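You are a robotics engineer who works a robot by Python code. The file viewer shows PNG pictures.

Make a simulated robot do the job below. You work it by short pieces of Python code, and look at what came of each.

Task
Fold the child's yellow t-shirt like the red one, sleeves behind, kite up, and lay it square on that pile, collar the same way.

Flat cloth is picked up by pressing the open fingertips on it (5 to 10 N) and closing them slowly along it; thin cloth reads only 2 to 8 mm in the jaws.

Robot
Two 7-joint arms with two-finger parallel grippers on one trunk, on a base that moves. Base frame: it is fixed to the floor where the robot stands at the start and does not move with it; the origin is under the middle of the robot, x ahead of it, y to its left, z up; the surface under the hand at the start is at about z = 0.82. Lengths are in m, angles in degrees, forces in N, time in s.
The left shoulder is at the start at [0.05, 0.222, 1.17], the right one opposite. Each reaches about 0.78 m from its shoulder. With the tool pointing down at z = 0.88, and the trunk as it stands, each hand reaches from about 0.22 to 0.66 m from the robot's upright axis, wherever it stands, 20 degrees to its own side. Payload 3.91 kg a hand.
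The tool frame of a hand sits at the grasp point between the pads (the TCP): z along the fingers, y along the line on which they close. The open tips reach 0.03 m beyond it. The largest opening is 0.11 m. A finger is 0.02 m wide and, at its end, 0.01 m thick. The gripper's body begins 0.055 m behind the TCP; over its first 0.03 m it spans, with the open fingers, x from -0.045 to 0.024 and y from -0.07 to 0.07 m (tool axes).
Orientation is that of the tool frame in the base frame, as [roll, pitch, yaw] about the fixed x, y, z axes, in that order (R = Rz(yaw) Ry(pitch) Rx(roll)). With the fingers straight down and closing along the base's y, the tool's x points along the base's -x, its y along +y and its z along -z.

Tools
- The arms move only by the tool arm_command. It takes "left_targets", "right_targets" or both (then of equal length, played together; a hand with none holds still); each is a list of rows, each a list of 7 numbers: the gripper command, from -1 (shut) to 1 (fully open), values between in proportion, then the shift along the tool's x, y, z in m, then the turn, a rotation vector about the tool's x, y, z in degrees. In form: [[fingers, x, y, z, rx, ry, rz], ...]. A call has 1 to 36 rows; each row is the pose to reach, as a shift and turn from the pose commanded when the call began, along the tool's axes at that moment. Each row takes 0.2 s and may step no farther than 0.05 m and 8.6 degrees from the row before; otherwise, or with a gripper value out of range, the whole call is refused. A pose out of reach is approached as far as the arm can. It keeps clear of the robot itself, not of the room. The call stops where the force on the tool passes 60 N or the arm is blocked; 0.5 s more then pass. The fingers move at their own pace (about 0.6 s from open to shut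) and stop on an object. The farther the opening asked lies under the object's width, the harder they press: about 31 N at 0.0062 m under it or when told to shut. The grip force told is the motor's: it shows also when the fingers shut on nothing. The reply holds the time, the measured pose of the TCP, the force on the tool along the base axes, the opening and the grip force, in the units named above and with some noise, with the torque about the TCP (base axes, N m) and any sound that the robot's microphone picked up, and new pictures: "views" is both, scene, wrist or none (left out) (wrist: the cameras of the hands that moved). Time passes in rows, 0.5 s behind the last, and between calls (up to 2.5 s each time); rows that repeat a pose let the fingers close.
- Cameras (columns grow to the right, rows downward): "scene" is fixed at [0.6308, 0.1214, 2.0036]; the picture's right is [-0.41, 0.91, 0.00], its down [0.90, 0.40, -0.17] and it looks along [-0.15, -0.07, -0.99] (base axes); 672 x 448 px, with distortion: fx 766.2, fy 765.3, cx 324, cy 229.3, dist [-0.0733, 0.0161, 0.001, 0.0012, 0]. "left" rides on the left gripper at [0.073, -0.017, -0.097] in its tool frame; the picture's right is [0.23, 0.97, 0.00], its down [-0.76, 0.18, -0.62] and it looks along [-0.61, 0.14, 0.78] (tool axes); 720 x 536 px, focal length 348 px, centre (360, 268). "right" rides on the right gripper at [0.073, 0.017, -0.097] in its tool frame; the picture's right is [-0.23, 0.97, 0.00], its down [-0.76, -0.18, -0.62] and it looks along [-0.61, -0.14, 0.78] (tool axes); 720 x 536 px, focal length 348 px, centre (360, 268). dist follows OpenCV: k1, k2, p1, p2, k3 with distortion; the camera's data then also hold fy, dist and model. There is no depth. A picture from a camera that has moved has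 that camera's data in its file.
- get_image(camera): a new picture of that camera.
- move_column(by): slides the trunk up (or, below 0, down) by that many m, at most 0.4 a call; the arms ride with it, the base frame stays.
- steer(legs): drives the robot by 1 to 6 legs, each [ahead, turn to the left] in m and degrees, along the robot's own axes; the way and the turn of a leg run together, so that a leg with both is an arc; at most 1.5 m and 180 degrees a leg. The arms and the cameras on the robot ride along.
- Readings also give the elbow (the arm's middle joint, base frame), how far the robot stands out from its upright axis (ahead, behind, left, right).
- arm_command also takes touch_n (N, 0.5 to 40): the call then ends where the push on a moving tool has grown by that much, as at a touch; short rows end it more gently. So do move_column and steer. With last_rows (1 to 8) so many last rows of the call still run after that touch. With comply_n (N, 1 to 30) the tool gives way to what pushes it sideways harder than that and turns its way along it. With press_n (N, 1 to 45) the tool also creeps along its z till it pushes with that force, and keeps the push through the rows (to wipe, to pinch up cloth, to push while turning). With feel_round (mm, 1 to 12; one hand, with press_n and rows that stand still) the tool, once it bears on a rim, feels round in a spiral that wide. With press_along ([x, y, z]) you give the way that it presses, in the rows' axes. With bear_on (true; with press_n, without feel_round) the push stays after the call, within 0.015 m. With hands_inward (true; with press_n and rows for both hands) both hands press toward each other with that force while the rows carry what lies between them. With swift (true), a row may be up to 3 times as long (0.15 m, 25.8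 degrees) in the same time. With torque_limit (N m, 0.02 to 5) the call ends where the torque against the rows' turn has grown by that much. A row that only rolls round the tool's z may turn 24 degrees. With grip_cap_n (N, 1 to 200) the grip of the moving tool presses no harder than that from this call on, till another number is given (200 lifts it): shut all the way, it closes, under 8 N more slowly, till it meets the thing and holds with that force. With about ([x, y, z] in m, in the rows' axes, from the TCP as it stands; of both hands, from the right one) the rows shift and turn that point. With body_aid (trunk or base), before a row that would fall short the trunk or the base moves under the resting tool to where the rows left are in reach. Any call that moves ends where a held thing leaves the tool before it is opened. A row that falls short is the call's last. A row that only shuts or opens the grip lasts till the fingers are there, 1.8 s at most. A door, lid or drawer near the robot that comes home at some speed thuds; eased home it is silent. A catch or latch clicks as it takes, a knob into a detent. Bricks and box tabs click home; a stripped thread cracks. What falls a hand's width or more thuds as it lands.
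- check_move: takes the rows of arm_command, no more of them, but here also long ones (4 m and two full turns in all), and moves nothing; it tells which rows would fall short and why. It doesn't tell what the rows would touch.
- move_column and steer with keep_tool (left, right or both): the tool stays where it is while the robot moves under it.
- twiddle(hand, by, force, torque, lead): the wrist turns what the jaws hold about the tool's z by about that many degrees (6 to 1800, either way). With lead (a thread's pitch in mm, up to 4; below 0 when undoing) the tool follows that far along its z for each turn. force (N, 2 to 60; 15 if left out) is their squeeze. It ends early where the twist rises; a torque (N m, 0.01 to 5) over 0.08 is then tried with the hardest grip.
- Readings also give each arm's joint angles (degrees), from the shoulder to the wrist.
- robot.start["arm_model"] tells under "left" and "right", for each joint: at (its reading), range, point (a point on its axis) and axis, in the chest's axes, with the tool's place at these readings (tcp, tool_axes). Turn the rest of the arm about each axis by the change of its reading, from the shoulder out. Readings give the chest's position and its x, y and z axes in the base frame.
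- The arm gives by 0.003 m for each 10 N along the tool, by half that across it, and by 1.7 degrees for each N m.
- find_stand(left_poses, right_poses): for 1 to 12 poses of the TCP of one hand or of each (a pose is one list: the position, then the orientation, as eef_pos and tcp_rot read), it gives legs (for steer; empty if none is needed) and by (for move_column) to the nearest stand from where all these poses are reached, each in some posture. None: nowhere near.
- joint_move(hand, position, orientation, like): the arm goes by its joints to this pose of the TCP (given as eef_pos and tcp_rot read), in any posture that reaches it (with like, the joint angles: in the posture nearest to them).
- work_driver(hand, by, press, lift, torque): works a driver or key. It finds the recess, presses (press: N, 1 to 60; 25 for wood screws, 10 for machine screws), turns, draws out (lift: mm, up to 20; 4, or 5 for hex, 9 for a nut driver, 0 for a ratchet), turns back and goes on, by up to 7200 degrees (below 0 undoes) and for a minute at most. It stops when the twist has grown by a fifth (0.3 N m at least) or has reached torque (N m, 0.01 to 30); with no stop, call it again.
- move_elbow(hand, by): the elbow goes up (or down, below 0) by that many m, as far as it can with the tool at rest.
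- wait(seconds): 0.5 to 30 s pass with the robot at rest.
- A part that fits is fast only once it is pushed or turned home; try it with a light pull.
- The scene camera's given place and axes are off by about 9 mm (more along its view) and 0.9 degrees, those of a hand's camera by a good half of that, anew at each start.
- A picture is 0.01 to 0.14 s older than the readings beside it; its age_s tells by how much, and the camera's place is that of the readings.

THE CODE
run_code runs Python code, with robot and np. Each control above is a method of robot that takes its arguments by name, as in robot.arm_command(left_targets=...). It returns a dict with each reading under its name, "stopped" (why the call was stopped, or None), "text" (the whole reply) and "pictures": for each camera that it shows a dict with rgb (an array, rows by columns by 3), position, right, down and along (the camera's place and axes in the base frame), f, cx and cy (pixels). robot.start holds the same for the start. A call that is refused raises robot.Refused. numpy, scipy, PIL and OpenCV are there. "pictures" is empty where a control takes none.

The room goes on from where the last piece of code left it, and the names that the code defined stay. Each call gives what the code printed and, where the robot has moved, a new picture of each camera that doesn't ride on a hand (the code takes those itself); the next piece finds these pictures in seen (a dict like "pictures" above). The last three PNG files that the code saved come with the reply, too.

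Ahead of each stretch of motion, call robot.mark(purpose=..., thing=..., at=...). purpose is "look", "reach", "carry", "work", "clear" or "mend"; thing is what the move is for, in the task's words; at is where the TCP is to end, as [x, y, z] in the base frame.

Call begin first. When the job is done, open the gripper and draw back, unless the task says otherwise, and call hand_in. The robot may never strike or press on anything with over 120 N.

Request:
begin()

```text
The code runs in /workdir/runs/start0.
time: 0.0
left_eef_pos: [0.419, 0.2217, 1.0832]
left_tcp_rot: [-180.0, 0.0, -179.9]
left_ft_force: [0.0, 0.0, 0.0]
left_ft_torque: [0.0, 0.0, 0.0]
left_finger_gap: 0.11
left_gripper_force: 0.0
left_joint angles: [108.2, 51.9, -93.2, 106.3, 104.0, -97.5, 55.1]
left_elbow: [0.24, 0.444, 1.231]
right_eef_pos: [0.3895, -0.1079, 1.1275]
right_tcp_rot: [179.8, 0.0, 179.7]
right_ft_force: [0.0, 0.0, 0.0]
right_ft_torque: [0.0, 0.0, 0.0]
right_finger_gap: 0.11
right_gripper_force: 0.1
right_joint angles: [112.7, 34.4, -88.9, 105.2, -68.0, 98.0, -107.1]
right_elbow: [0.287, -0.374, 1.269]
trunk travel left (down, up): [-0.412, 0.071]
robot x, y, heading: [0.0006, -0.0027, 0.1]
stands out: [0.47, 0.29, 0.51, 0.43]
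chest position: [-0.0, -0.0, 1.1695]
chest axes: [[1.0, 0.0, 0.0], [0.0, 1.0, 0.0], [0.0, 0.0, 1.0]]
at 0 s; pictures: scene
```

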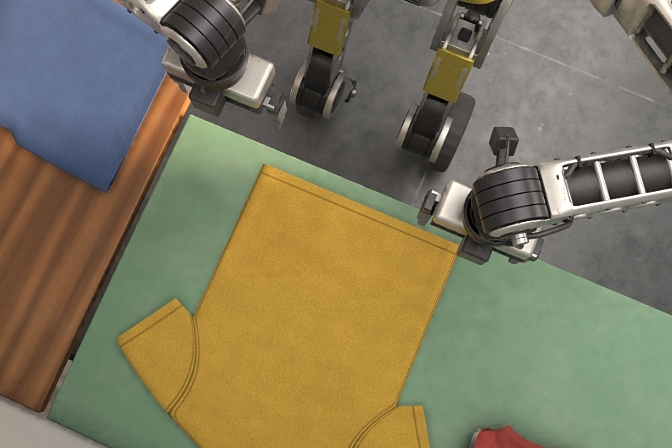

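```python
from PIL import Image
print(robot.start.keys())
for k,v in robot.start.items():
    if k not in('pictures','text'): print(k,v)
pics={}
for c in ['scene','left','right']:
    r=robot.get_image(camera=c)
    p=r['pictures'][c]
    pics[c]=p
    print(c,{k:v for k,v in p.items() if k!='rgb'})
    im=Image.fromarray(p['rgb'])
    if c=='scene': im=im.resize((1344,896),Image.LANCZOS)
    im.save(c+'0.png')
```

```text
dict_keys(['stopped', 'text', 'time', 'left_eef_pos', 'left_tcp_rot', 'left_ft_force', 'left_ft_torque', 'left_finger_gap', 'left_gripper_force', 'left_joint angles', 'left_elbow', 'right_eef_pos', 'right_tcp_rot', 'right_ft_force', 'right_ft_torque', 'right_finger_gap', 'right_gripper_force', 'right_joint angles', 'right_elbow', 'trunk travel left (down, up)', 'robot x, y, heading', 'stands out', 'chest position', 'chest axes', 'pictures', 'arm_model'])
stopped None
time 0.0
left_eef_pos [0.419, 0.2217, 1.0832]
left_tcp_rot [-180.0, 0.0, -179.9]
left_ft_force [0.0, 0.0, 0.0]
left_ft_torque [0.0, 0.0, 0.0]
left_finger_gap 0.11
left_gripper_force 0.0
left_joint angles [108.2, 51.9, -93.2, 106.3, 104.0, -97.5, 55.1]
left_elbow [0.24, 0.444, 1.231]
right_eef_pos [0.3895, -0.1079, 1.1275]
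right_tcp_rot [179.8, 0.0, 179.7]
right_ft_force [0.0, 0.0, 0.0]
right_ft_torque [0.0, 0.0, 0.0]
right_finger_gap 0.11
right_gripper_force 0.1
right_joint angles [112.7, 34.4, -88.9, 105.2, -68.0, 98.0, -107.1]
right_elbow [0.287, -0.374, 1.269]
trunk travel left (down, up) [-0.412, 0.071]
robot x, y, heading [0.0006, -0.0027, 0.1]
stands out [0.47, 0.29, 0.51, 0.43]
chest position [-0.0, -0.0, 1.1695]
chest axes [[1.0, 0.0, 0.0], [0.0, 1.0, 0.0], [0.0, 0.0, 1.0]]
arm_model {'left': {'at': [108.22, 51.87, -93.21, 106.3, 103.97, -97.52, 55.14], 'range': [[-66.0, 170.0], [-23.0, 147.0], [-147.0, 147.0], [2.0, 144.0], [-164.0, 164.0], [-115.0, 115.0], [-172.0, 172.0]], 'point': [[0.05, 0.1578, 0.0], [0.05, 0.2222, 0.0], [0.1024, 0.2925, 0.0172], [0.2398, 0.444, 0.0613], [0.3077, 0.3808, 0.0781], [0.419, 0.2217, 0.1037], [0.419, 0.2217, 0.0487]], 'axis': [[0.0, -1.0, 0.0], [-0.3127, 0.0, 0.9498], [-0.5864, -0.7867, -0.1931], [0.2704, 0.0346, -0.9621], [-0.5683, 0.8124, -0.1305], [-0.8194, -0.5732, 0.0001], [0.0003, -0.0003, 1.0]], 'slides': [False, False, False, False, False, False, False], 'tcp': [0.4189, 0.2217, -0.0863], 'tool_axes': [[-1.0, -0.002, 0.0003], [-0.002, 1.0, 0.0003], [-0.0003, 0.0003, -1.0]]}, 'right': {'at': [112.66, 34.42, -88.94, 105.22, -68.04, 98.05, -107.1], 'range': [[-66.0, 170.0], [-23.0, 147.0], [-147.0, 147.0], [2.0, 144.0], [-164.0, 164.0], [-115.0, 115.0], [-172.0, 172.0]], 'point': [[0.05, -0.1578, 0.0], [0.05, -0.2222, 0.0], [0.118, -0.2727, 0.0284], [0.2868, -0.374, 0.0993], [0.3315, -0.2935, 0.1199], [0.3896, -0.1086, 0.1479], [0.3895, -0.1084, 0.0929]], 'axis': [[0.0, -1.0, 0.0], [0.3853, 0.0, -0.9228], [0.7612, -0.5652, 0.3179], [-0.395, -0.0153, 0.9186], [0.2964, 0.9443, 0.1432], [-0.9542, 0.2992, 0.0019], [-0.0008, 0.0037, -1.0]], 'slides':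 [False, False, False, False, False, False, False], 'tcp': [0.3894, -0.1079, -0.0421], 'tool_axes': [[-1.0, 0.0055, 0.0008], [0.0055, 1.0, 0.0037], [-0.0008, 0.0037, -1.0]]}}
scene {'position': array([0.6308, 0.1214, 2.0036]), 'right': array([-0.4072,  0.9133,  0.    ]), 'down': array([ 0.9005,  0.4015, -0.1672]), 'along': array([-0.1528, -0.0681, -0.9859]), 'f': 766.2, 'cx': 324.0, 'cy': 229.3, 'fy': 765.3, 'dist': array([-0.0733,  0.0161,  0.001 ,  0.0012,  0.    ]), 'model': 'radial', 'age_s': 0.123}
left {'position': array([0.3464, 0.2038, 1.1796]), 'right': array([-0.2285,  0.9736,  0.0012]), 'down': array([0.762 , 0.178 , 0.6225]), 'along': array([ 0.6058,  0.1431, -0.7826]), 'f': 347.8, 'cx': 360.0, 'cy': 268.0, 'age_s': 0.099}
right {'position': array([ 0.3173, -0.0905,  1.2243]), 'right': array([0.2334, 0.9724, 0.0038]), 'down': array([ 0.7614, -0.1852,  0.6212]), 'along': array([ 0.6048, -0.1421, -0.7837]), 'f': 347.8, 'cx': 360.0, 'cy': 268.0, 'age_s': 0.129}
at 0 s; pictures: scene0.png, left0.png, right0.png
```

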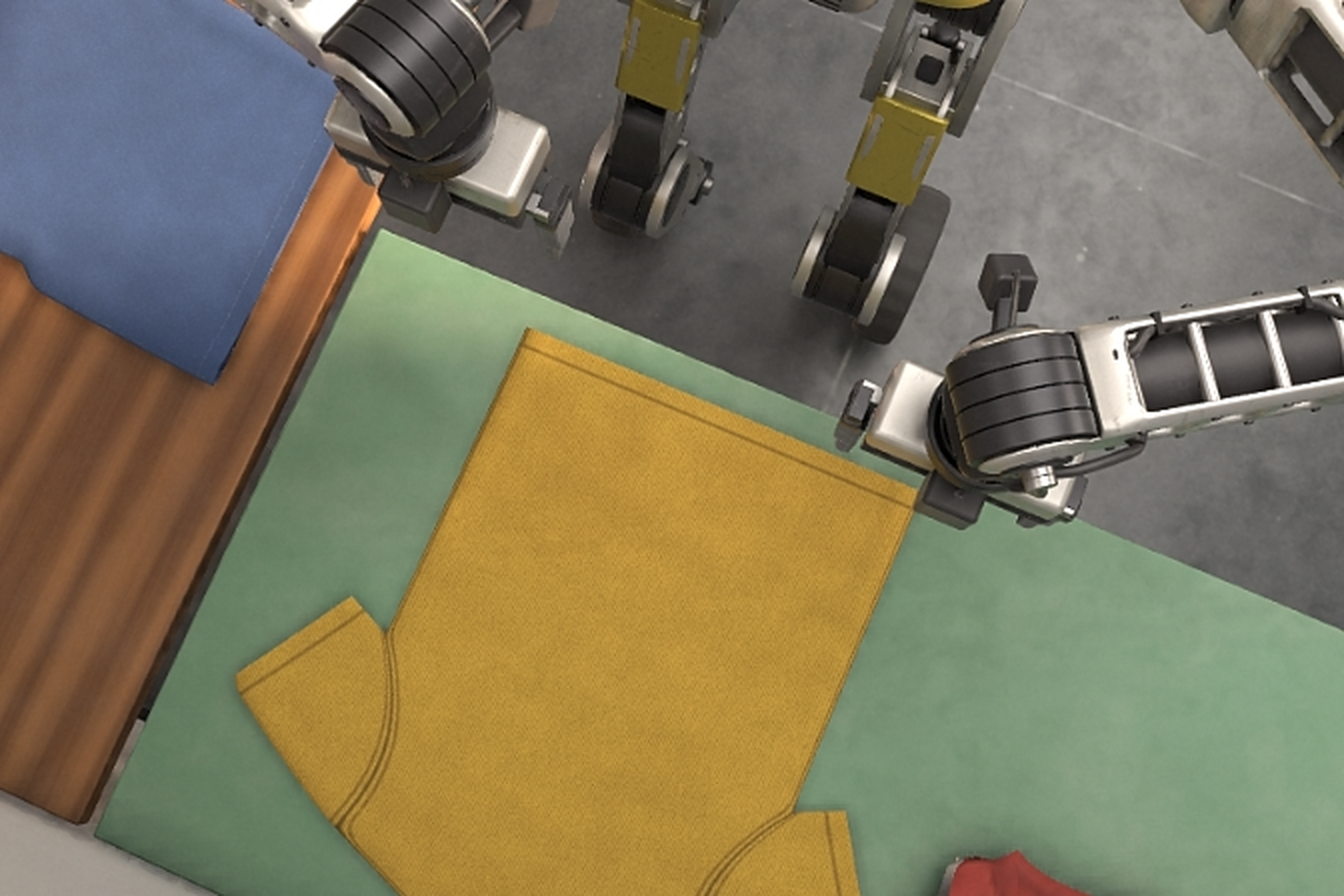

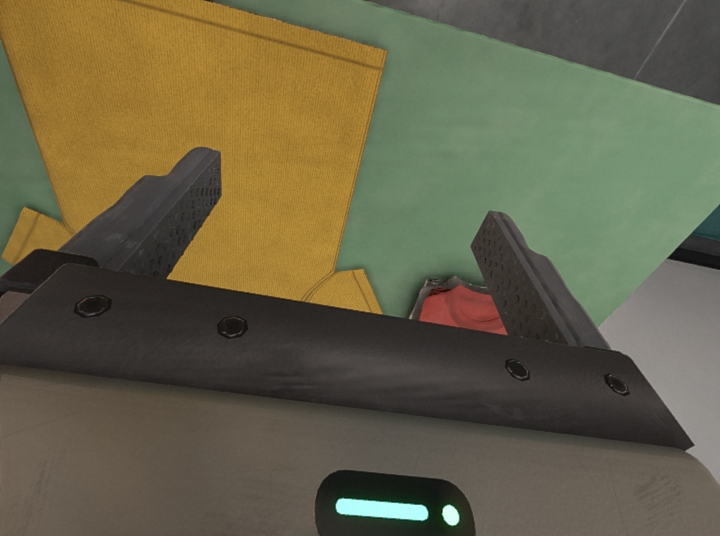

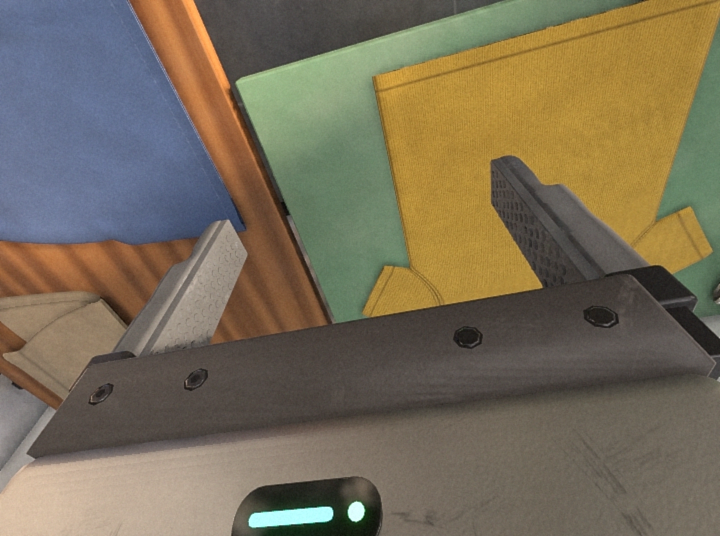

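```python
import cv2
from scipy.spatial.transform import Rotation as Rot
def proj(p,P):
    P=np.asarray(P,float); d=P-p['position']
    x=d@p['right']; y=d@p['down']; z=d@p['along']
    zz=np.where(z>1e-3,z,np.nan)
    x=x/zz;y=y/zz
    if 'dist' in p:
        k1,k2,p1,p2,k3=p['dist']; r2=x*x+y*y
        s=1+k1*r2+k2*r2**2+k3*r2**3
        x,y=x*s+2*p1*x*y+p2*(r2+2*x*x), y*s+p1*(r2+2*y*y)+2*p2*x*y
    return np.stack([p['cx']+p['f']*x,p['cy']+p.get('fy',p['f'])*y],-1)
def ray(p,u,v):
    x=(u-p['cx'])/p['f'];y=(v-p['cy'])/p.get('fy',p['f'])
    if 'dist' in p:
        K=np.array([[p['f'],0,p['cx']],[0,p['fy'],p['cy']],[0,0,1.]])
        x,y=cv2.undistortPoints(np.array([[[u,v]]],float),K,np.array(p['dist']))[0,0]
    d=p['along']+x*p['right']+y*p['down']
    return d/np.linalg.norm(d)
def bp(p,u,v,z=0.82):
    d=ray(p,u,v); t=(z-p['position'][2])/d[2]
    return p['position']+t*d
def tri(obs):
    A=np.zeros((3,3));b=np.zeros(3)
    for p,u,v in obs:
        d=ray(p,u,v);M=np.eye(3)-np.outer(d,d);A+=M;b+=M@p['position']
    X=np.linalg.solve(A,b)
    return X,[np.round(proj(p,X)-[u,v],1) for p,u,v in obs]
def ortho(p,z=0.82,xr=(0.3,1.05),yr=(-0.45,0.75),res=0.001,grid=0.05,name=None):
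    xs=np.arange(xr[1],xr[0],-res); ys=np.arange(yr[1],yr[0],-res)
    X,Y=np.meshgrid(xs,ys,indexing='ij')
    uv=np.nan_to_num(proj(p,np.stack([X,Y,np.full_like(X,z)],-1)),nan=-100).astype(np.float32)
    im=cv2.remap(p['rgb'],uv[...,0],uv[...,1],cv2.INTER_CUBIC)
    if grid:
        ov=im.copy()
        for x in np.arange(np.ceil(xr[0]/grid)*grid,xr[1],grid):
            r=int(round((xr[1]-x)/res)); cv2.line(ov,(0,r),(im.shape[1],r),(255,255,255),1)
        for y in np.arange(np.ceil(yr[0]/grid)*grid,yr[1],grid):
            c=int(round((yr[1]-y)/res)); cv2.line(ov,(c,0),(c,im.shape[0]),(255,255,255),1)
        im=cv2.addWeighted(ov,0.25,im,0.75,0)
        for x in np.arange(np.ceil(xr[0]/grid)*grid,xr[1],grid):
            r=int(round((xr[1]-x)/res)); cv2.putText(im,'%.2f'%x,(2,r-2),0,0.4,(255,255,255),1)
        for y in np.arange(np.ceil(yr[0]/grid)*grid,yr[1],grid):
            c=int(round((yr[1]-y)/res)); cv2.putText(im,'%.2f'%y,(c-14,12),0,0.38,(255,255,255),1)
    if name: Image.fromarray(im).save(name)
    return im
for c in pics: ortho(pics[c],name='o_'+c+'.png')
S=pics['scene'];L=pics['left'];R=pics['right']
print(tri([(S,264,164),(R,373,76)]))
print(tri([(S,461,245),(L,387,50)]))
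print(tri([(S,191,114),(R,238,81)]))
print(tri([(S,176.5,298),(R,384,265),(L,24,207)]))
print(tri([(S,422.5,405.5),(R,692,207),(L,364,269)]))
```

```text
(array([ 0.38810443, -0.0919279 ,  0.8118583 ]), [array([ 0.1, -0.1]), array([-0.1,  0.1])])
(array([0.38119779, 0.24178409, 0.81262422]), [array([-2.6, -1.3]), array([4.7, 1.6])])
(array([ 0.35947084, -0.23561923,  0.80695543]), [array([1. , 0.6]), array([-1.8,  0.4])])
(array([ 0.63456828, -0.12969557,  0.8151594 ]), [array([-0.8, -3.7]), array([-0.9, -0.6]), array([6. , 4.8])])
(array([0.63311702, 0.28224081, 0.81570148]), [array([-2.4, -1.8]), array([-2.1, -1.5]), array([3.7, 3.4])])
at 0 s; pictures: o_scene.png, o_left.png, o_right.png
```

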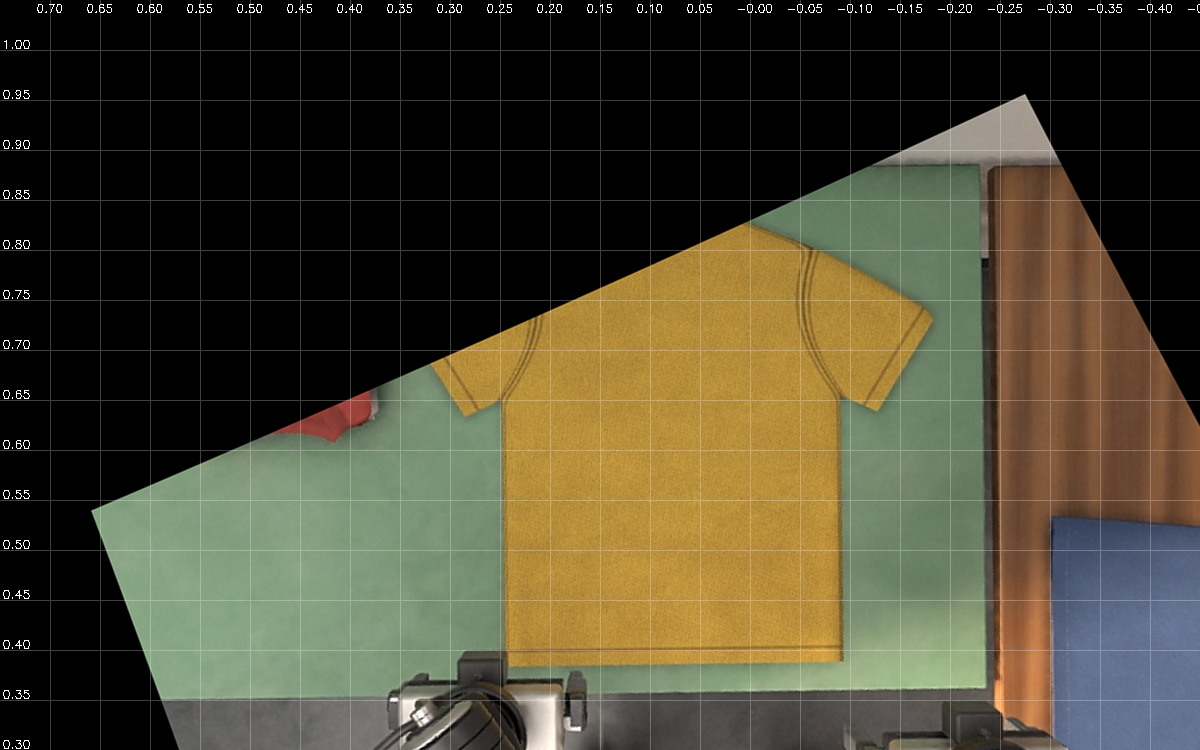

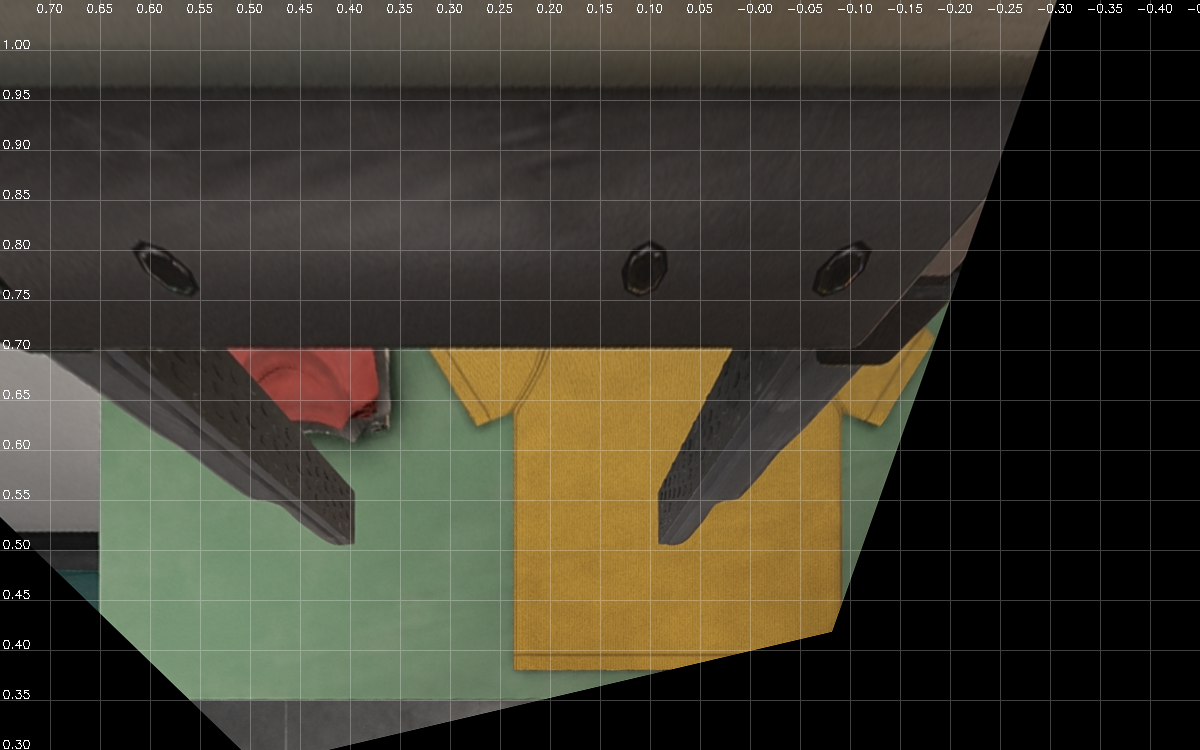

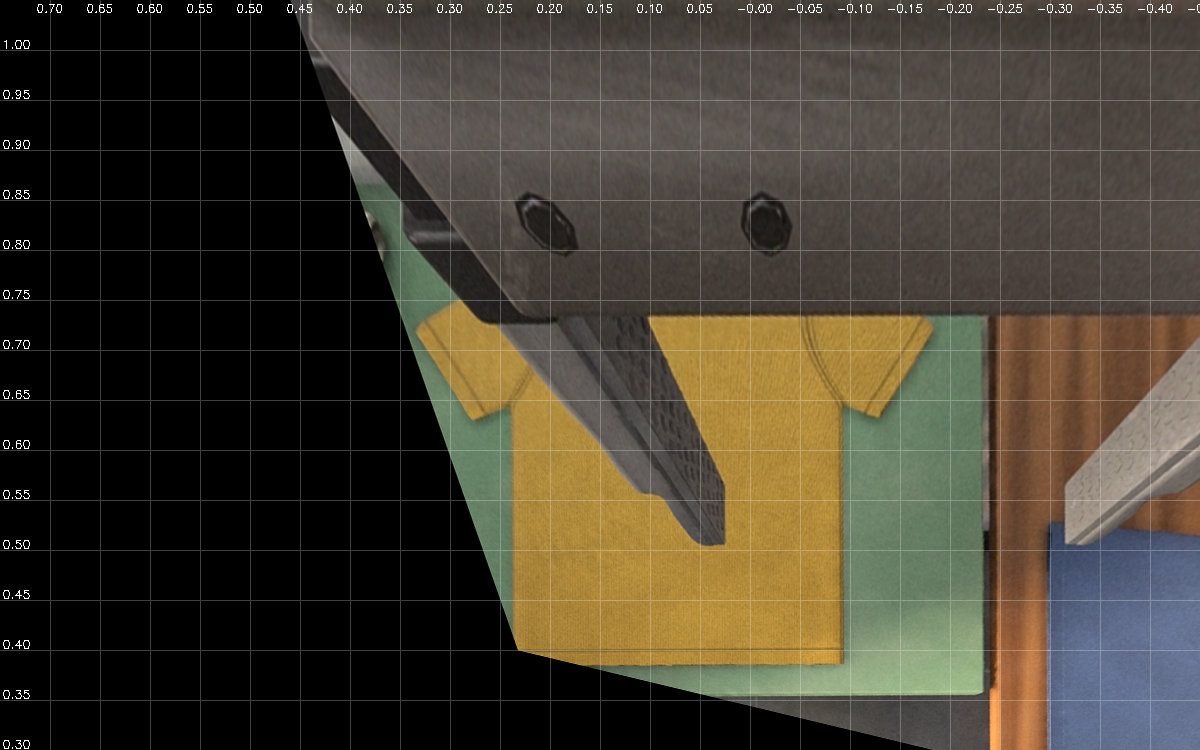

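```python
from scipy.spatial.transform import Slerp
def RM(rpy): return Rot.from_euler('xyz',rpy,degrees=True)
def down(yaw=0,tilt=0,tilt_dir=0):
    # fingers down, turned by yaw about z, tips then leaned by tilt toward heading tilt_dir
    R0=Rot.from_matrix(np.diag([-1.,1,-1]))
    a=np.radians(tilt_dir); ax=np.array([np.sin(a),-np.cos(a),0])
    return Rot.from_rotvec(ax*np.radians(tilt))*Rot.from_euler('z',yaw,degrees=True)*R0
state={'last':robot.start}
cmd={h:(np.array(robot.start[h+'_eef_pos']),RM(robot.start[h+'_tcp_rot'])) for h in('left','right')}
grip={'left':1.0,'right':1.0}
def meas(h,r=None):
    r=r or state['last']; return np.array(r[h+'_eef_pos']),RM(r[h+'_tcp_rot'])
def torows(h,poses,base=None):
    p0,R0=base or cmd[h]
    return [[float(g)]+list(map(float,R0.inv().apply(np.asarray(p)-p0)))+list(map(float,np.degrees((R0.inv()*Rr).as_rotvec()))) for p,Rr,g in poses]
def show(r,full=False):
    if full: print(r['text']); return
    print('t',r['time'],'stopped',r['stopped'])
    for h in('left','right'):
        print(' ',h,r[h+'_eef_pos'],r[h+'_tcp_rot'],'F',r[h+'_ft_force'],'gap',r[h+'_finger_gap'],r[h+'_gripper_force'],'elb',r[h+'_elbow'],r[h+'_joint angles'])
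    print('  base',r['robot x, y, heading'],'chest',r['chest position'])
    known=('time','left_','right_','trunk','robot x','stands','chest')
    for l in r['text'].split('\n'):
        if not l.startswith(known): print('  >',l)
def run(left=None,right=None,**kw):
    a={}
    if left: a['left_targets']=torows('left',left)
    if right: a['right_targets']=torows('right',right)
    r=robot.arm_command(**a,**kw); state['last']=r
    for h,ps in(('left',left),('right',right)):
        if ps:
            grip[h]=ps[-1][2]
            pm,Rm=meas(h,r)
            if r['stopped'] or 'press_n' in kw or np.linalg.norm(pm-ps[-1][0])>0.006: cmd[h]=(pm,Rm)
            else: cmd[h]=(np.array(ps[-1][0],float),ps[-1][1])
    show(r); return r
def ease(n): 
    t=np.arange(1,n+1)/n; return 0.5*t+0.5*(3*t*t-2*t**3)
def line(a,b,n,g0=1,g1=None):
    g1=g0 if g1 is None else g1
    sl=Slerp([0,1],Rot.concatenate([a[1],b[1]]))
    return [(np.array(a[0])+(np.array(b[0])-a[0])*s,sl(min(s,1)),g0+(g1-g0)*min(s,1)) for s in ease(n)]
def chk(left=None,right=None):
    a={}
    if left: a['left_targets']=torows('left',left)
    if right: a['right_targets']=torows('right',right)
    r=robot.check_move(**a); print(r['text'] if isinstance(r,dict) else r); return r
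for px,z in(((437,168),0.1),((325,117),0.1),((443,100),0.3),((330,52),0.3)):
    print(px,bp(S,*px,z))
tgt=(np.array([0.56,0.42,1.14]),down(0,14,0))
path=line(cmd['left'],tgt,8)
chk(left=path)
```

```text
(437, 168) [0.07244537 0.18909686 0.1       ]
(325, 117) [ 0.06500067 -0.12803538  0.1       ]
(443, 100) [-0.0257631   0.13227934  0.3       ]
(330, 52) [-0.02683994 -0.15640454  0.3       ]
every row is in reach
at 0 s; pictures: scene
```

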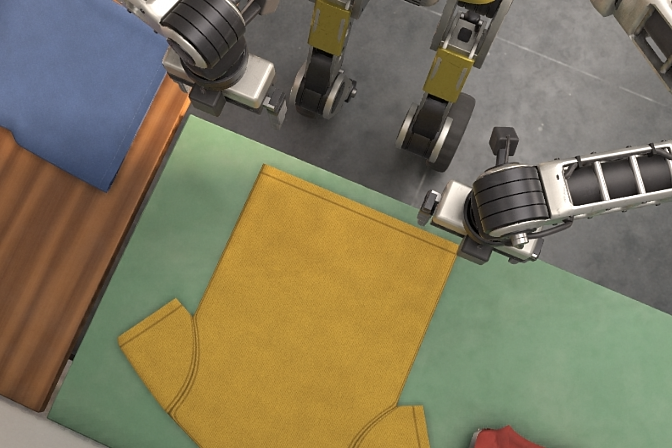

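```python
robot.mark(purpose='look',thing='red t-shirt on the pile',at=list(tgt[0]))
r=run(left=path,views='wrist')
L1=r['pictures']['left']
Image.fromarray(L1['rgb']).rotate(180).resize((1440,1072),Image.LANCZOS).save('l1.png')
ortho(L1,z=0.86,xr=(0.5,1.0),yr=(0.15,0.7),res=0.0005,name='o_l1.png');
```

```text
t 2.2 stopped None
  left [0.5597, 0.4203, 1.1396] [-179.9, 14.0, -180.0] F [-0.6, 0.1, 0.4] gap 0.11 0.0 elb [0.24, 0.443, 1.235] [109.0, 51.6, -91.1, 59.9, 91.4, -93.9, 8.3]
  right [0.3895, -0.108, 1.1274] [179.8, 0.0, 179.7] F [-1.7, 0.6, -0.3] gap 0.11 0.1 elb [0.287, -0.374, 1.269] [112.7, 34.4, -88.9, 105.2, -68.1, 98.0, -107.1]
  base [0.0006, -0.0027, 0.1] chest [-0.0, -0.0001, 1.1697]
  > left joints allow a turn about the tool's z of: [180.0, -160.0]
at 2 s; pictures: scene, l1.png, o_l1.png
```

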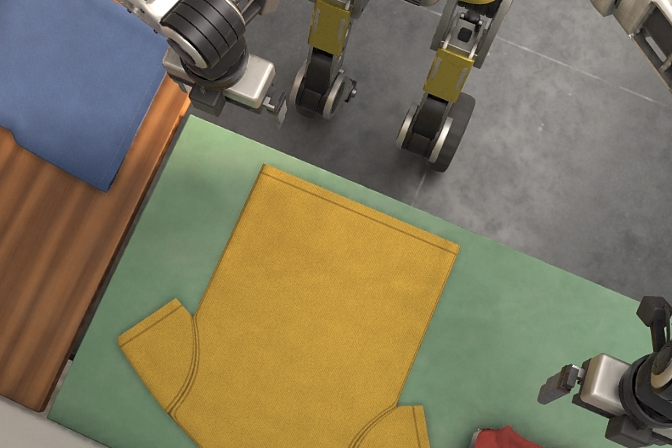

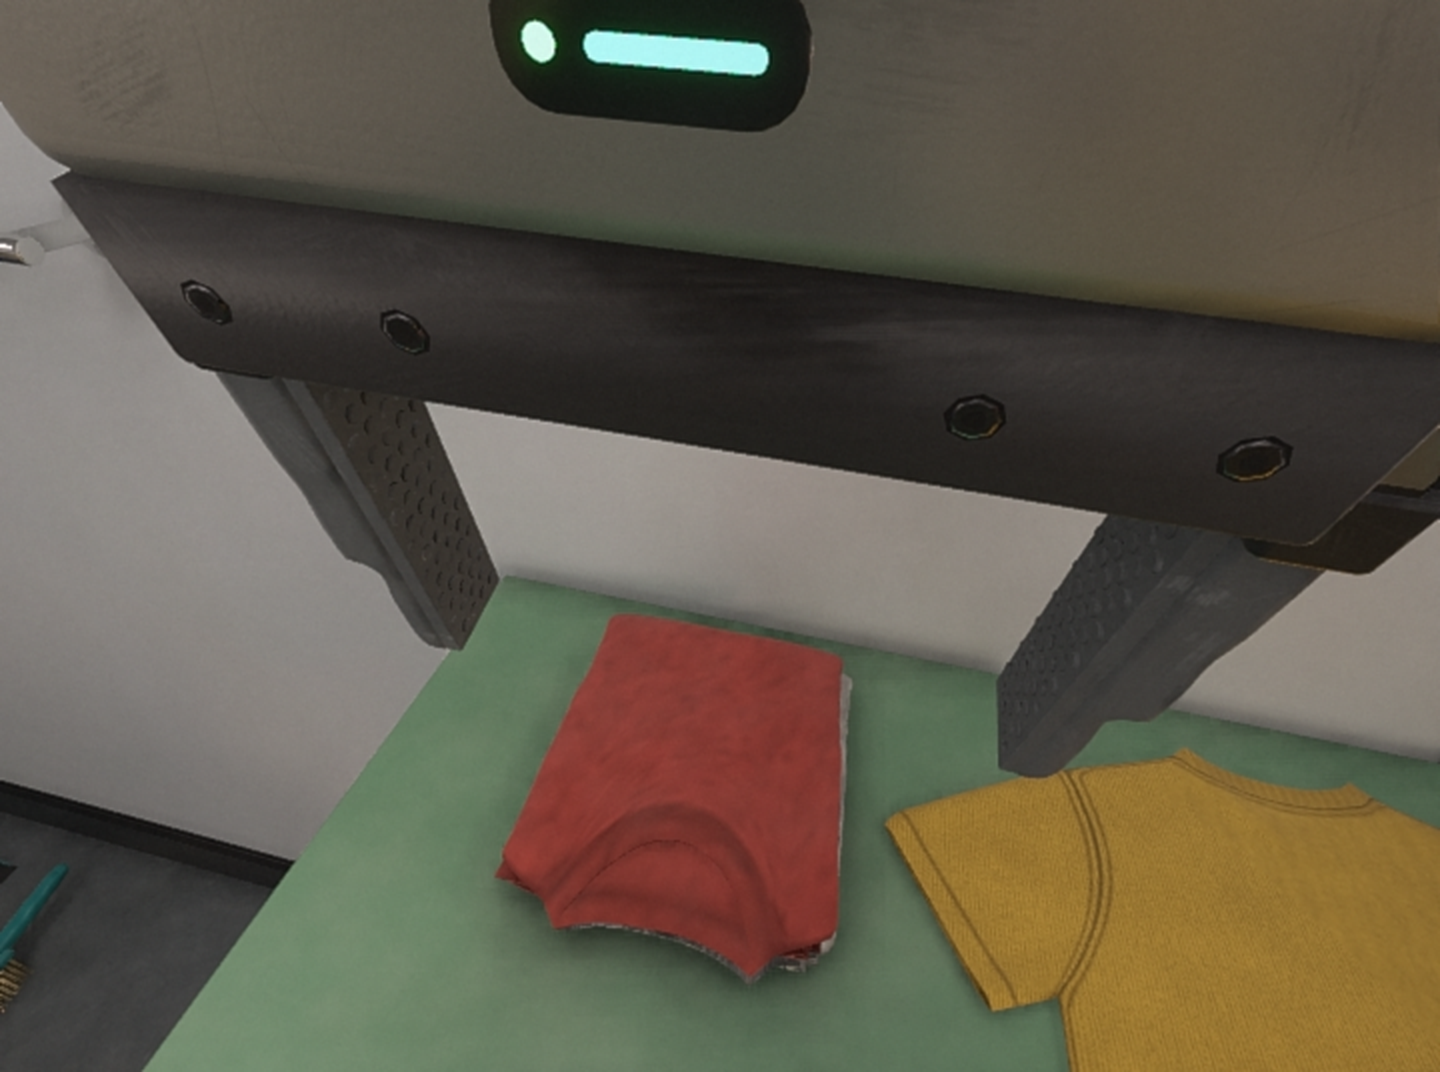

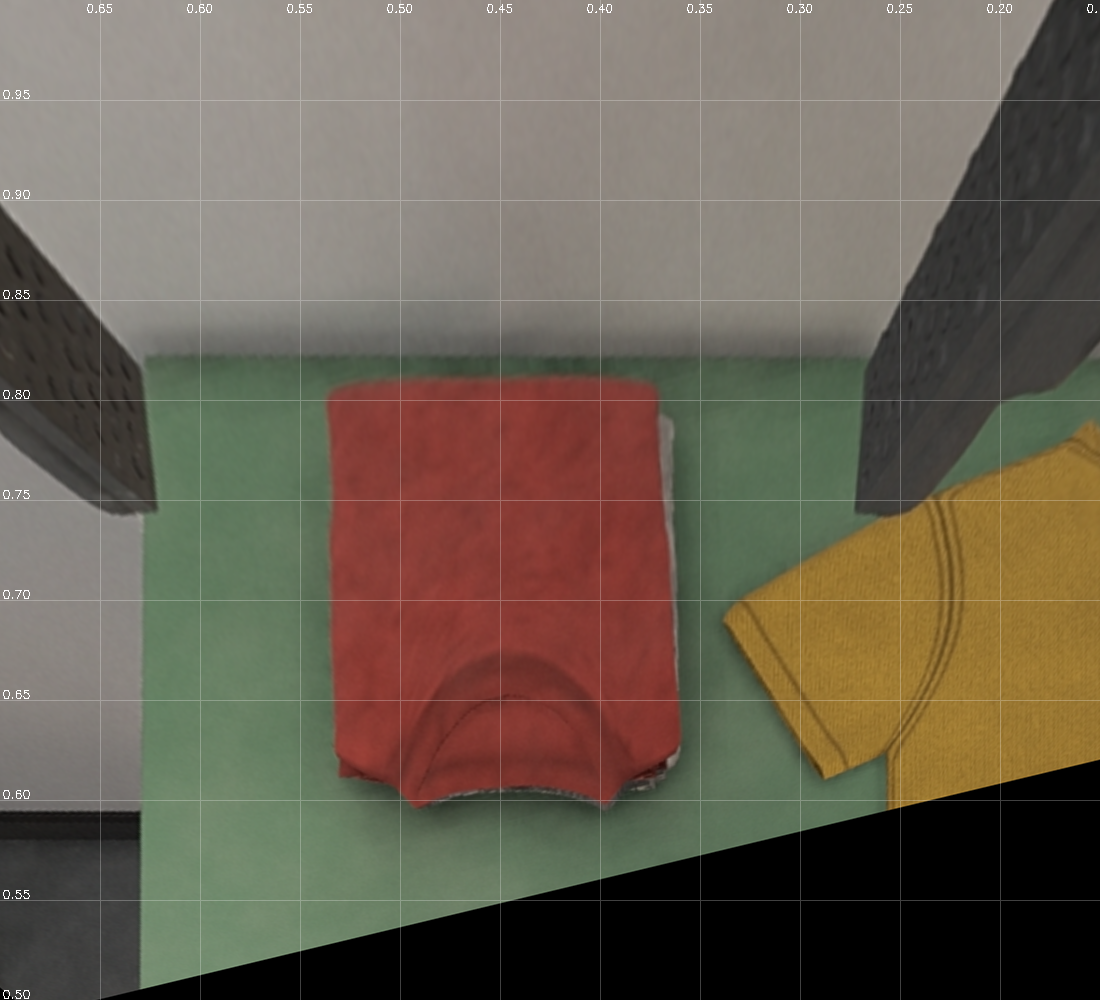

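```python
def crop(p,u0,v0,u1,v1,s,name):
    im=Image.fromarray(p['rgb']).crop((u0,v0,u1,v1)).resize(((u1-u0)*s,(v1-v0)*s),Image.BICUBIC)
    a=np.array(im)
    for u in range((u0//10+1)*10,u1,10):
        cv2.line(a,(int((u-u0+.5)*s),0),(int((u-u0+.5)*s),8),(255,255,255),1)
        if u%20==0: cv2.putText(a,str(u),(int((u-u0)*s)-10,20),0,0.4,(255,255,255),1)
    for v in range((v0//10+1)*10,v1,10):
        cv2.line(a,(0,int((v-v0+.5)*s)),(8,int((v-v0+.5)*s)),(255,255,255),1)
        if v%20==0: cv2.putText(a,str(v),(10,int((v-v0)*s)+4),0,0.4,(255,255,255),1)
    Image.fromarray(a).save(name)
crop(L,400,260,520,345,8,'c1.png')
crop(L1,280,30,490,240,5,'c2.png')
ortho(L1,z=0.82,xr=(0.55,0.95),yr=(-0.1,0.7),res=0.0006,name='o_l1.png');
```

```text
at 2 s; pictures: c1.png, c2.png, o_l1.png
```

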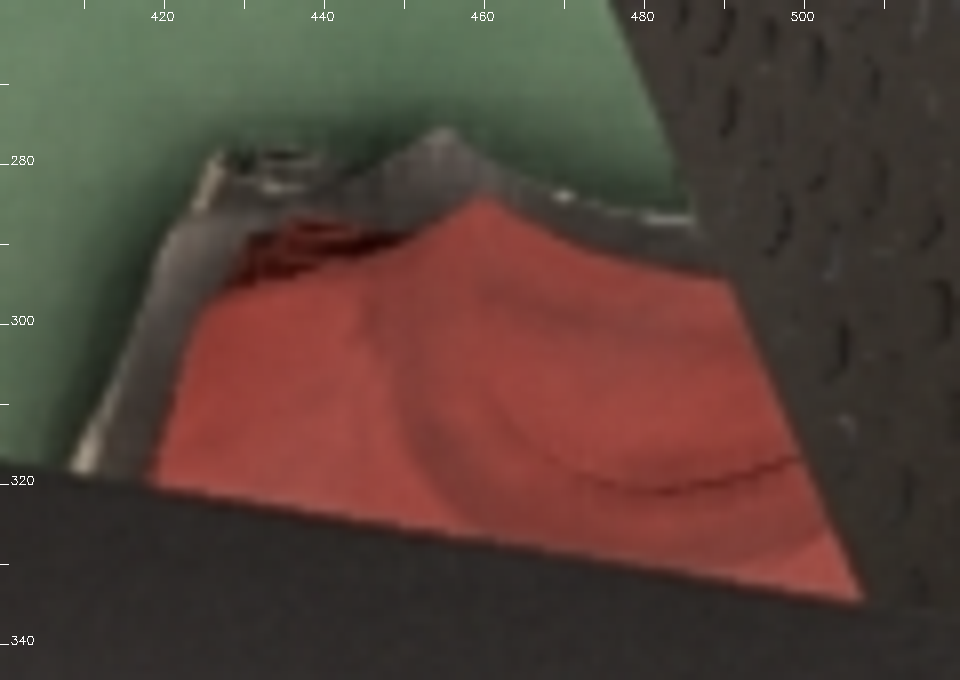

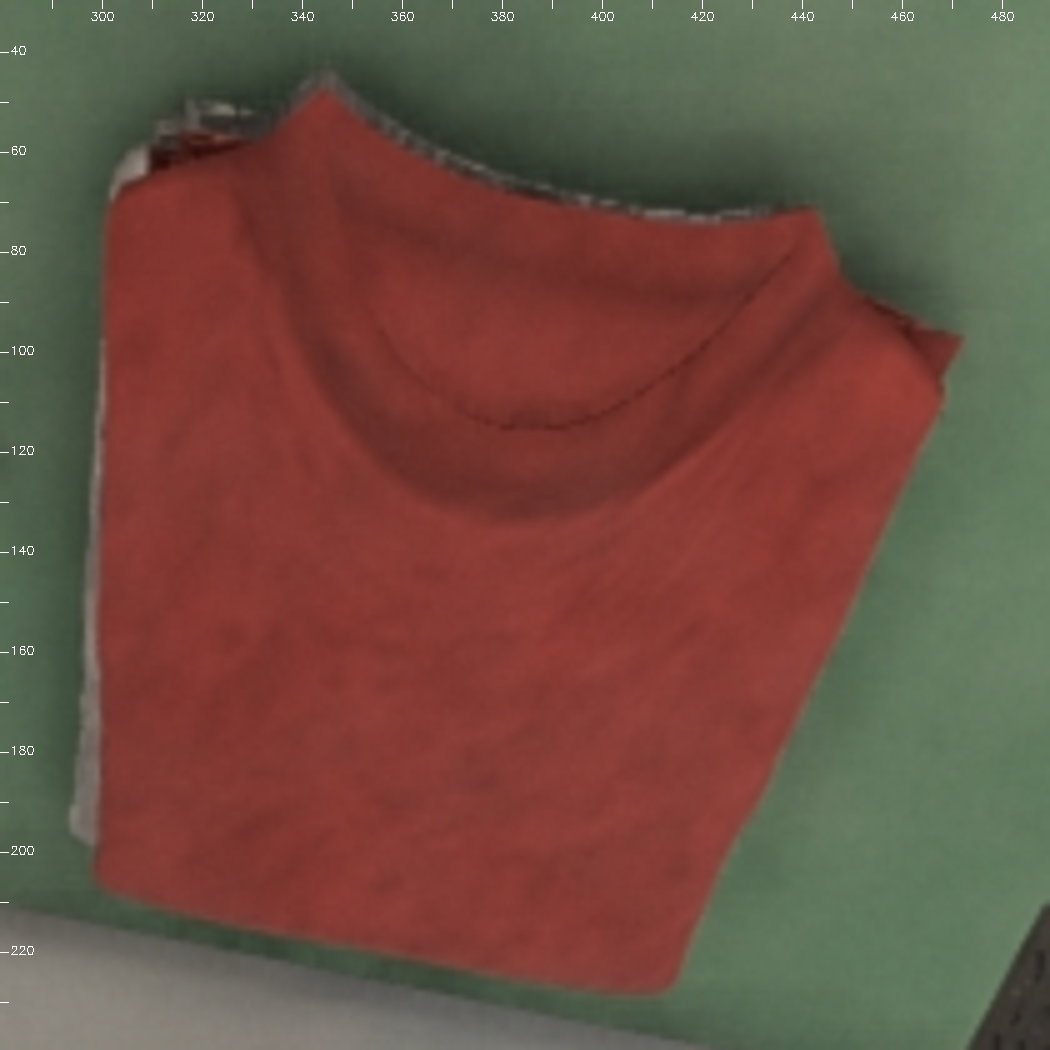

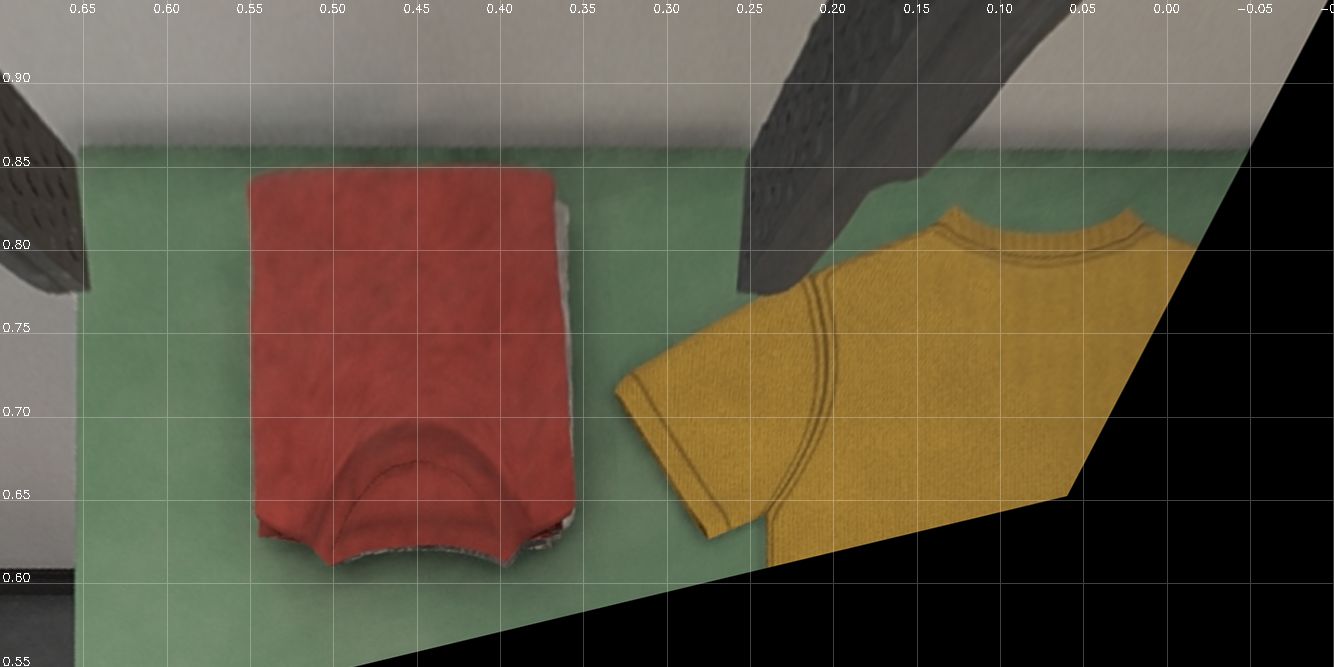

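```python
print('red collar tip',tri([(L,459.5,284),(L1,344.5,48)]))
print('red shoulder',tri([(L,424.5,298),(L1,301.5,70)]))
print('grey tip',tri([(L,455,275.5),(L1,345,43.5)]))
crop(L1,0,0,300,200,4,'c1.png')
crop(L,300,20,420,320,3,'c2.png')
Ss=[robot.get_image(camera='scene')['pictures']['scene'] for i in range(4)]
S1=dict(Ss[0]); S1['rgb']=np.mean([s['rgb'] for s in Ss],0).astype(np.uint8)
crop(S1,100,140,560,448,3,'c3.png')
```

```text
red collar tip (array([0.60601059, 0.39736843, 0.84002648]), [array([-0.2,  0.1]), array([ 0.2, -0.2])])
red shoulder (array([0.63380894, 0.35869085, 0.84668926]), [array([ 0., -0.]), array([-0.,  0.])])
grey tip (array([0.60925439, 0.39697005, 0.81946034]), [array([-0.3,  0.3]), array([ 0.4, -0.5])])
at 2 s; pictures: c1.png, c2.png, c3.png
```

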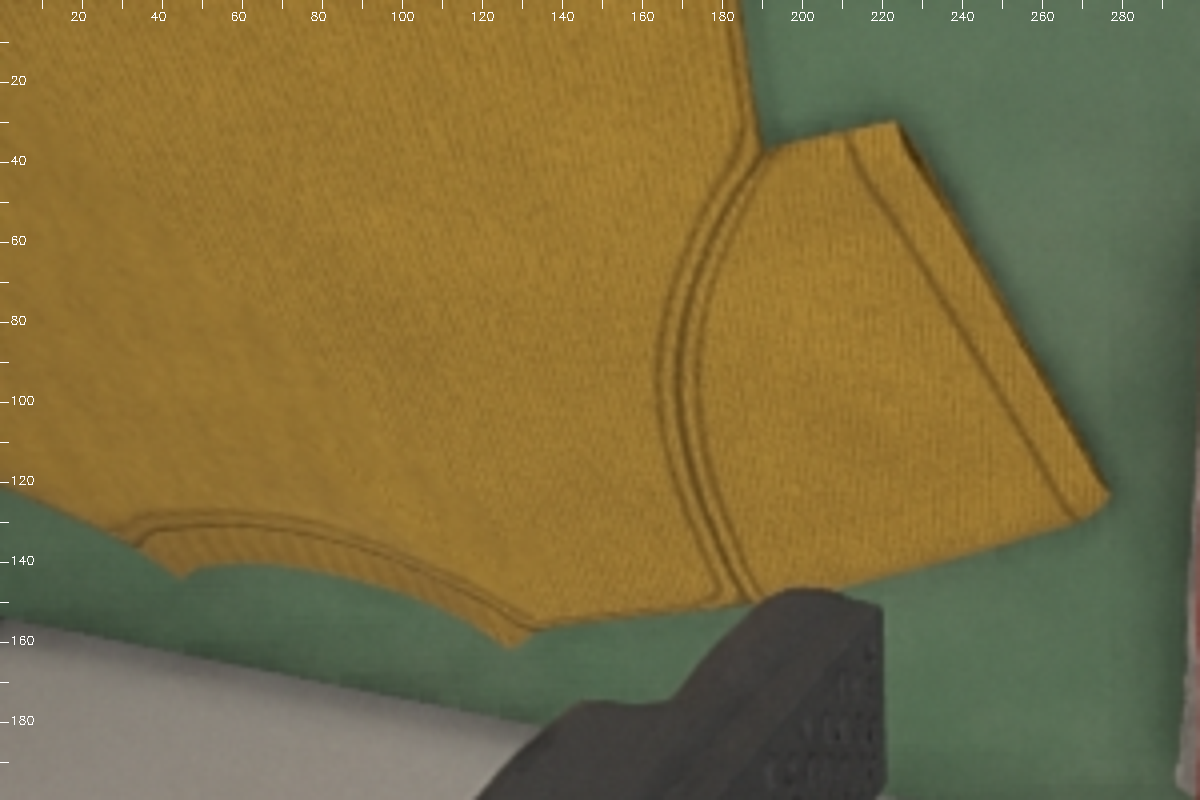

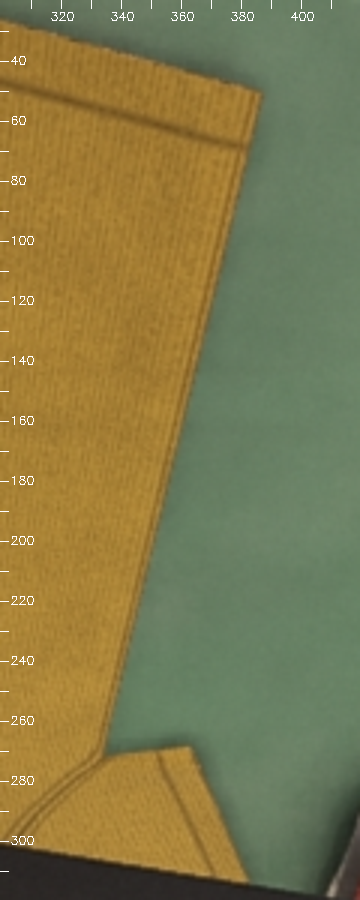

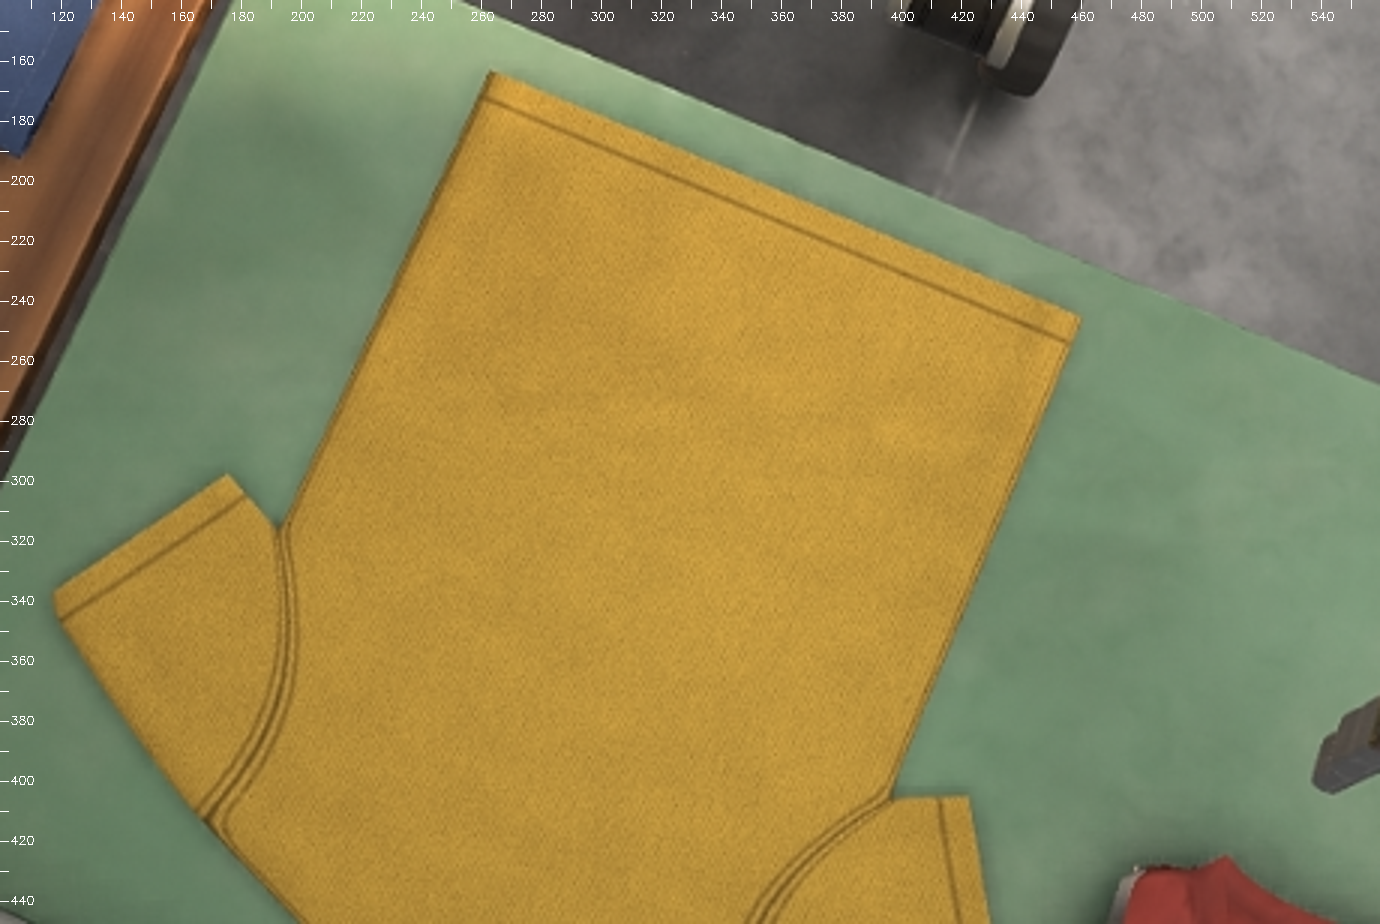

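```python
from scipy.optimize import least_squares
def corr(p,x):
    # x: rotvec (cam axes), shift (cam axes)
    M=np.stack([p['right'],p['down'],p['along']],1)
    U,_,Vt=np.linalg.svd(M);M=U@Vt
    M2=M@Rot.from_rotvec(x[:3]).as_matrix()
    q=dict(p);q['right'],q['down'],q['along']=M2.T;q['position']=p['position']+M@x[3:6]
    return q
obs={'A':[('s',S,263.5,163.5),('r',R,373,76)],
'B':[('s',S,459.5,245),('l',L,386.5,50.5)],
'C':[('s',S,175.5,297.5),('r',R,384,265),('l',L,24,207)],
'D':[('s',S,422.5,405),('r',R,692,207),('l',L,363,268.5),('l',L1,223.5,30)],
'E':[('s',S,397,405.5),('l',L,334.5,271.5),('l',L1,190,37)],
'F':[('s',S,192,316),('r',R,410,266)],
'G':[('l',L1,277,123),('r',R,712,253)],
'H':[('s',S,117,338),('r',R,363,312),('l',L,2,257)],
'T':[('s',S,191,114),('r',R,238,81)],
'red':[('s',S,508.5,424.5),('l',L,459.5,284),('l',L1,344.5,48)]}
names=list(obs)
X0=np.array([tri([(p,u,v) for c,p,u,v in obs[n]])[0] for n in names])
ci={'s':0,'l':1,'r':2}
def res(x):
    C=x[:18].reshape(3,6);X=x[19:].reshape(-1,3);out=[]
    for i,n in enumerate(names):
        for c,p,u,v in obs[n]: out+=list((proj(corr(p,C[ci[c]]),X[i])-[u,v])/0.8)
        if n in 'ABCDEFGH': out.append((X[i,2]-x[18])/0.002)
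    out+=list(C[0,:3]/np.radians(0.55))+list(C[0,3:]/0.006)
    for k in(1,2): out+=list(C[k,:3]/np.radians(0.3))+list(C[k,3:]/0.003)
    return np.array(out)
sol=least_squares(res,np.r_[np.zeros(18),0.815,X0.ravel()])
CC=sol.x[:18].reshape(3,6);print(np.round(np.degrees(CC[:,:3]),2),np.round(CC[:,3:],4),sol.x[18],sol.cost)
for n,X in zip(names,sol.x[19:].reshape(-1,3)): print(n,np.round(X,4))
def fix(p,c): return corr(p,CC[ci[c[0]]])
zt=sol.x[18]
for n,(u,v) in dict(collarL=(127,161.5),collarR=(46,144),neckmid=(87,144),shL=(185,150),wall=(60,164),wall2=(400,237)).items(): print(n,np.round(bp(fix(L1,'l'),u,v,zt if 'wall' not in n else zt-0.004),4))
for n,(u,v) in dict(tipR=(344.5,48),tipL=(443,72),shR=(301.5,70),shL=(468,107),farR=(299,207),farL=(414,228)).items(): print(n,np.round(bp(fix(L1,'l'),u,v,0.845),4))
```

```text
[[ 0.22 -0.01  0.7 ]
 [-0.39  0.09 -0.01]
 [-0.04 -0.34 -0.1 ]] [[-0.0021  0.0007  0.0125]
 [ 0.0017  0.0023 -0.0005]
 [-0.0017 -0.0002 -0.0018]] 0.8168335783538019 10.941642516814234
A [ 0.3854 -0.0952  0.8167]
B [0.3844 0.2394 0.8173]
C [ 0.6332 -0.1321  0.817 ]
D [0.6318 0.2774 0.8187]
E [0.6474 0.2418 0.8173]
F [ 0.6473 -0.0962  0.8153]
G [0.7231 0.3332 0.8164]
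H [ 0.7241 -0.1878  0.8159]
T [ 0.3565 -0.2343  0.8183]
red [0.6085 0.4004 0.8447]
collarL [0.8361 0.1263 0.8168]
collarR [0.8346 0.0227 0.8168]
neckmid [0.8195 0.08   0.8168]
shL [0.7942 0.2119 0.8168]
wall [0.8711 0.023  0.8128]
wall2 [0.883  0.5457 0.8128]
tipR [0.6085 0.4003 0.845 ]
tipL [0.606  0.5007 0.845 ]
shR [0.6389 0.3612 0.845 ]
shL [0.6328 0.541  0.845 ]
farR [0.8294 0.3744 0.845 ]
farL [0.8249 0.5485 0.845 ]
at 2 s; pictures: none, as the robot has not moved
```

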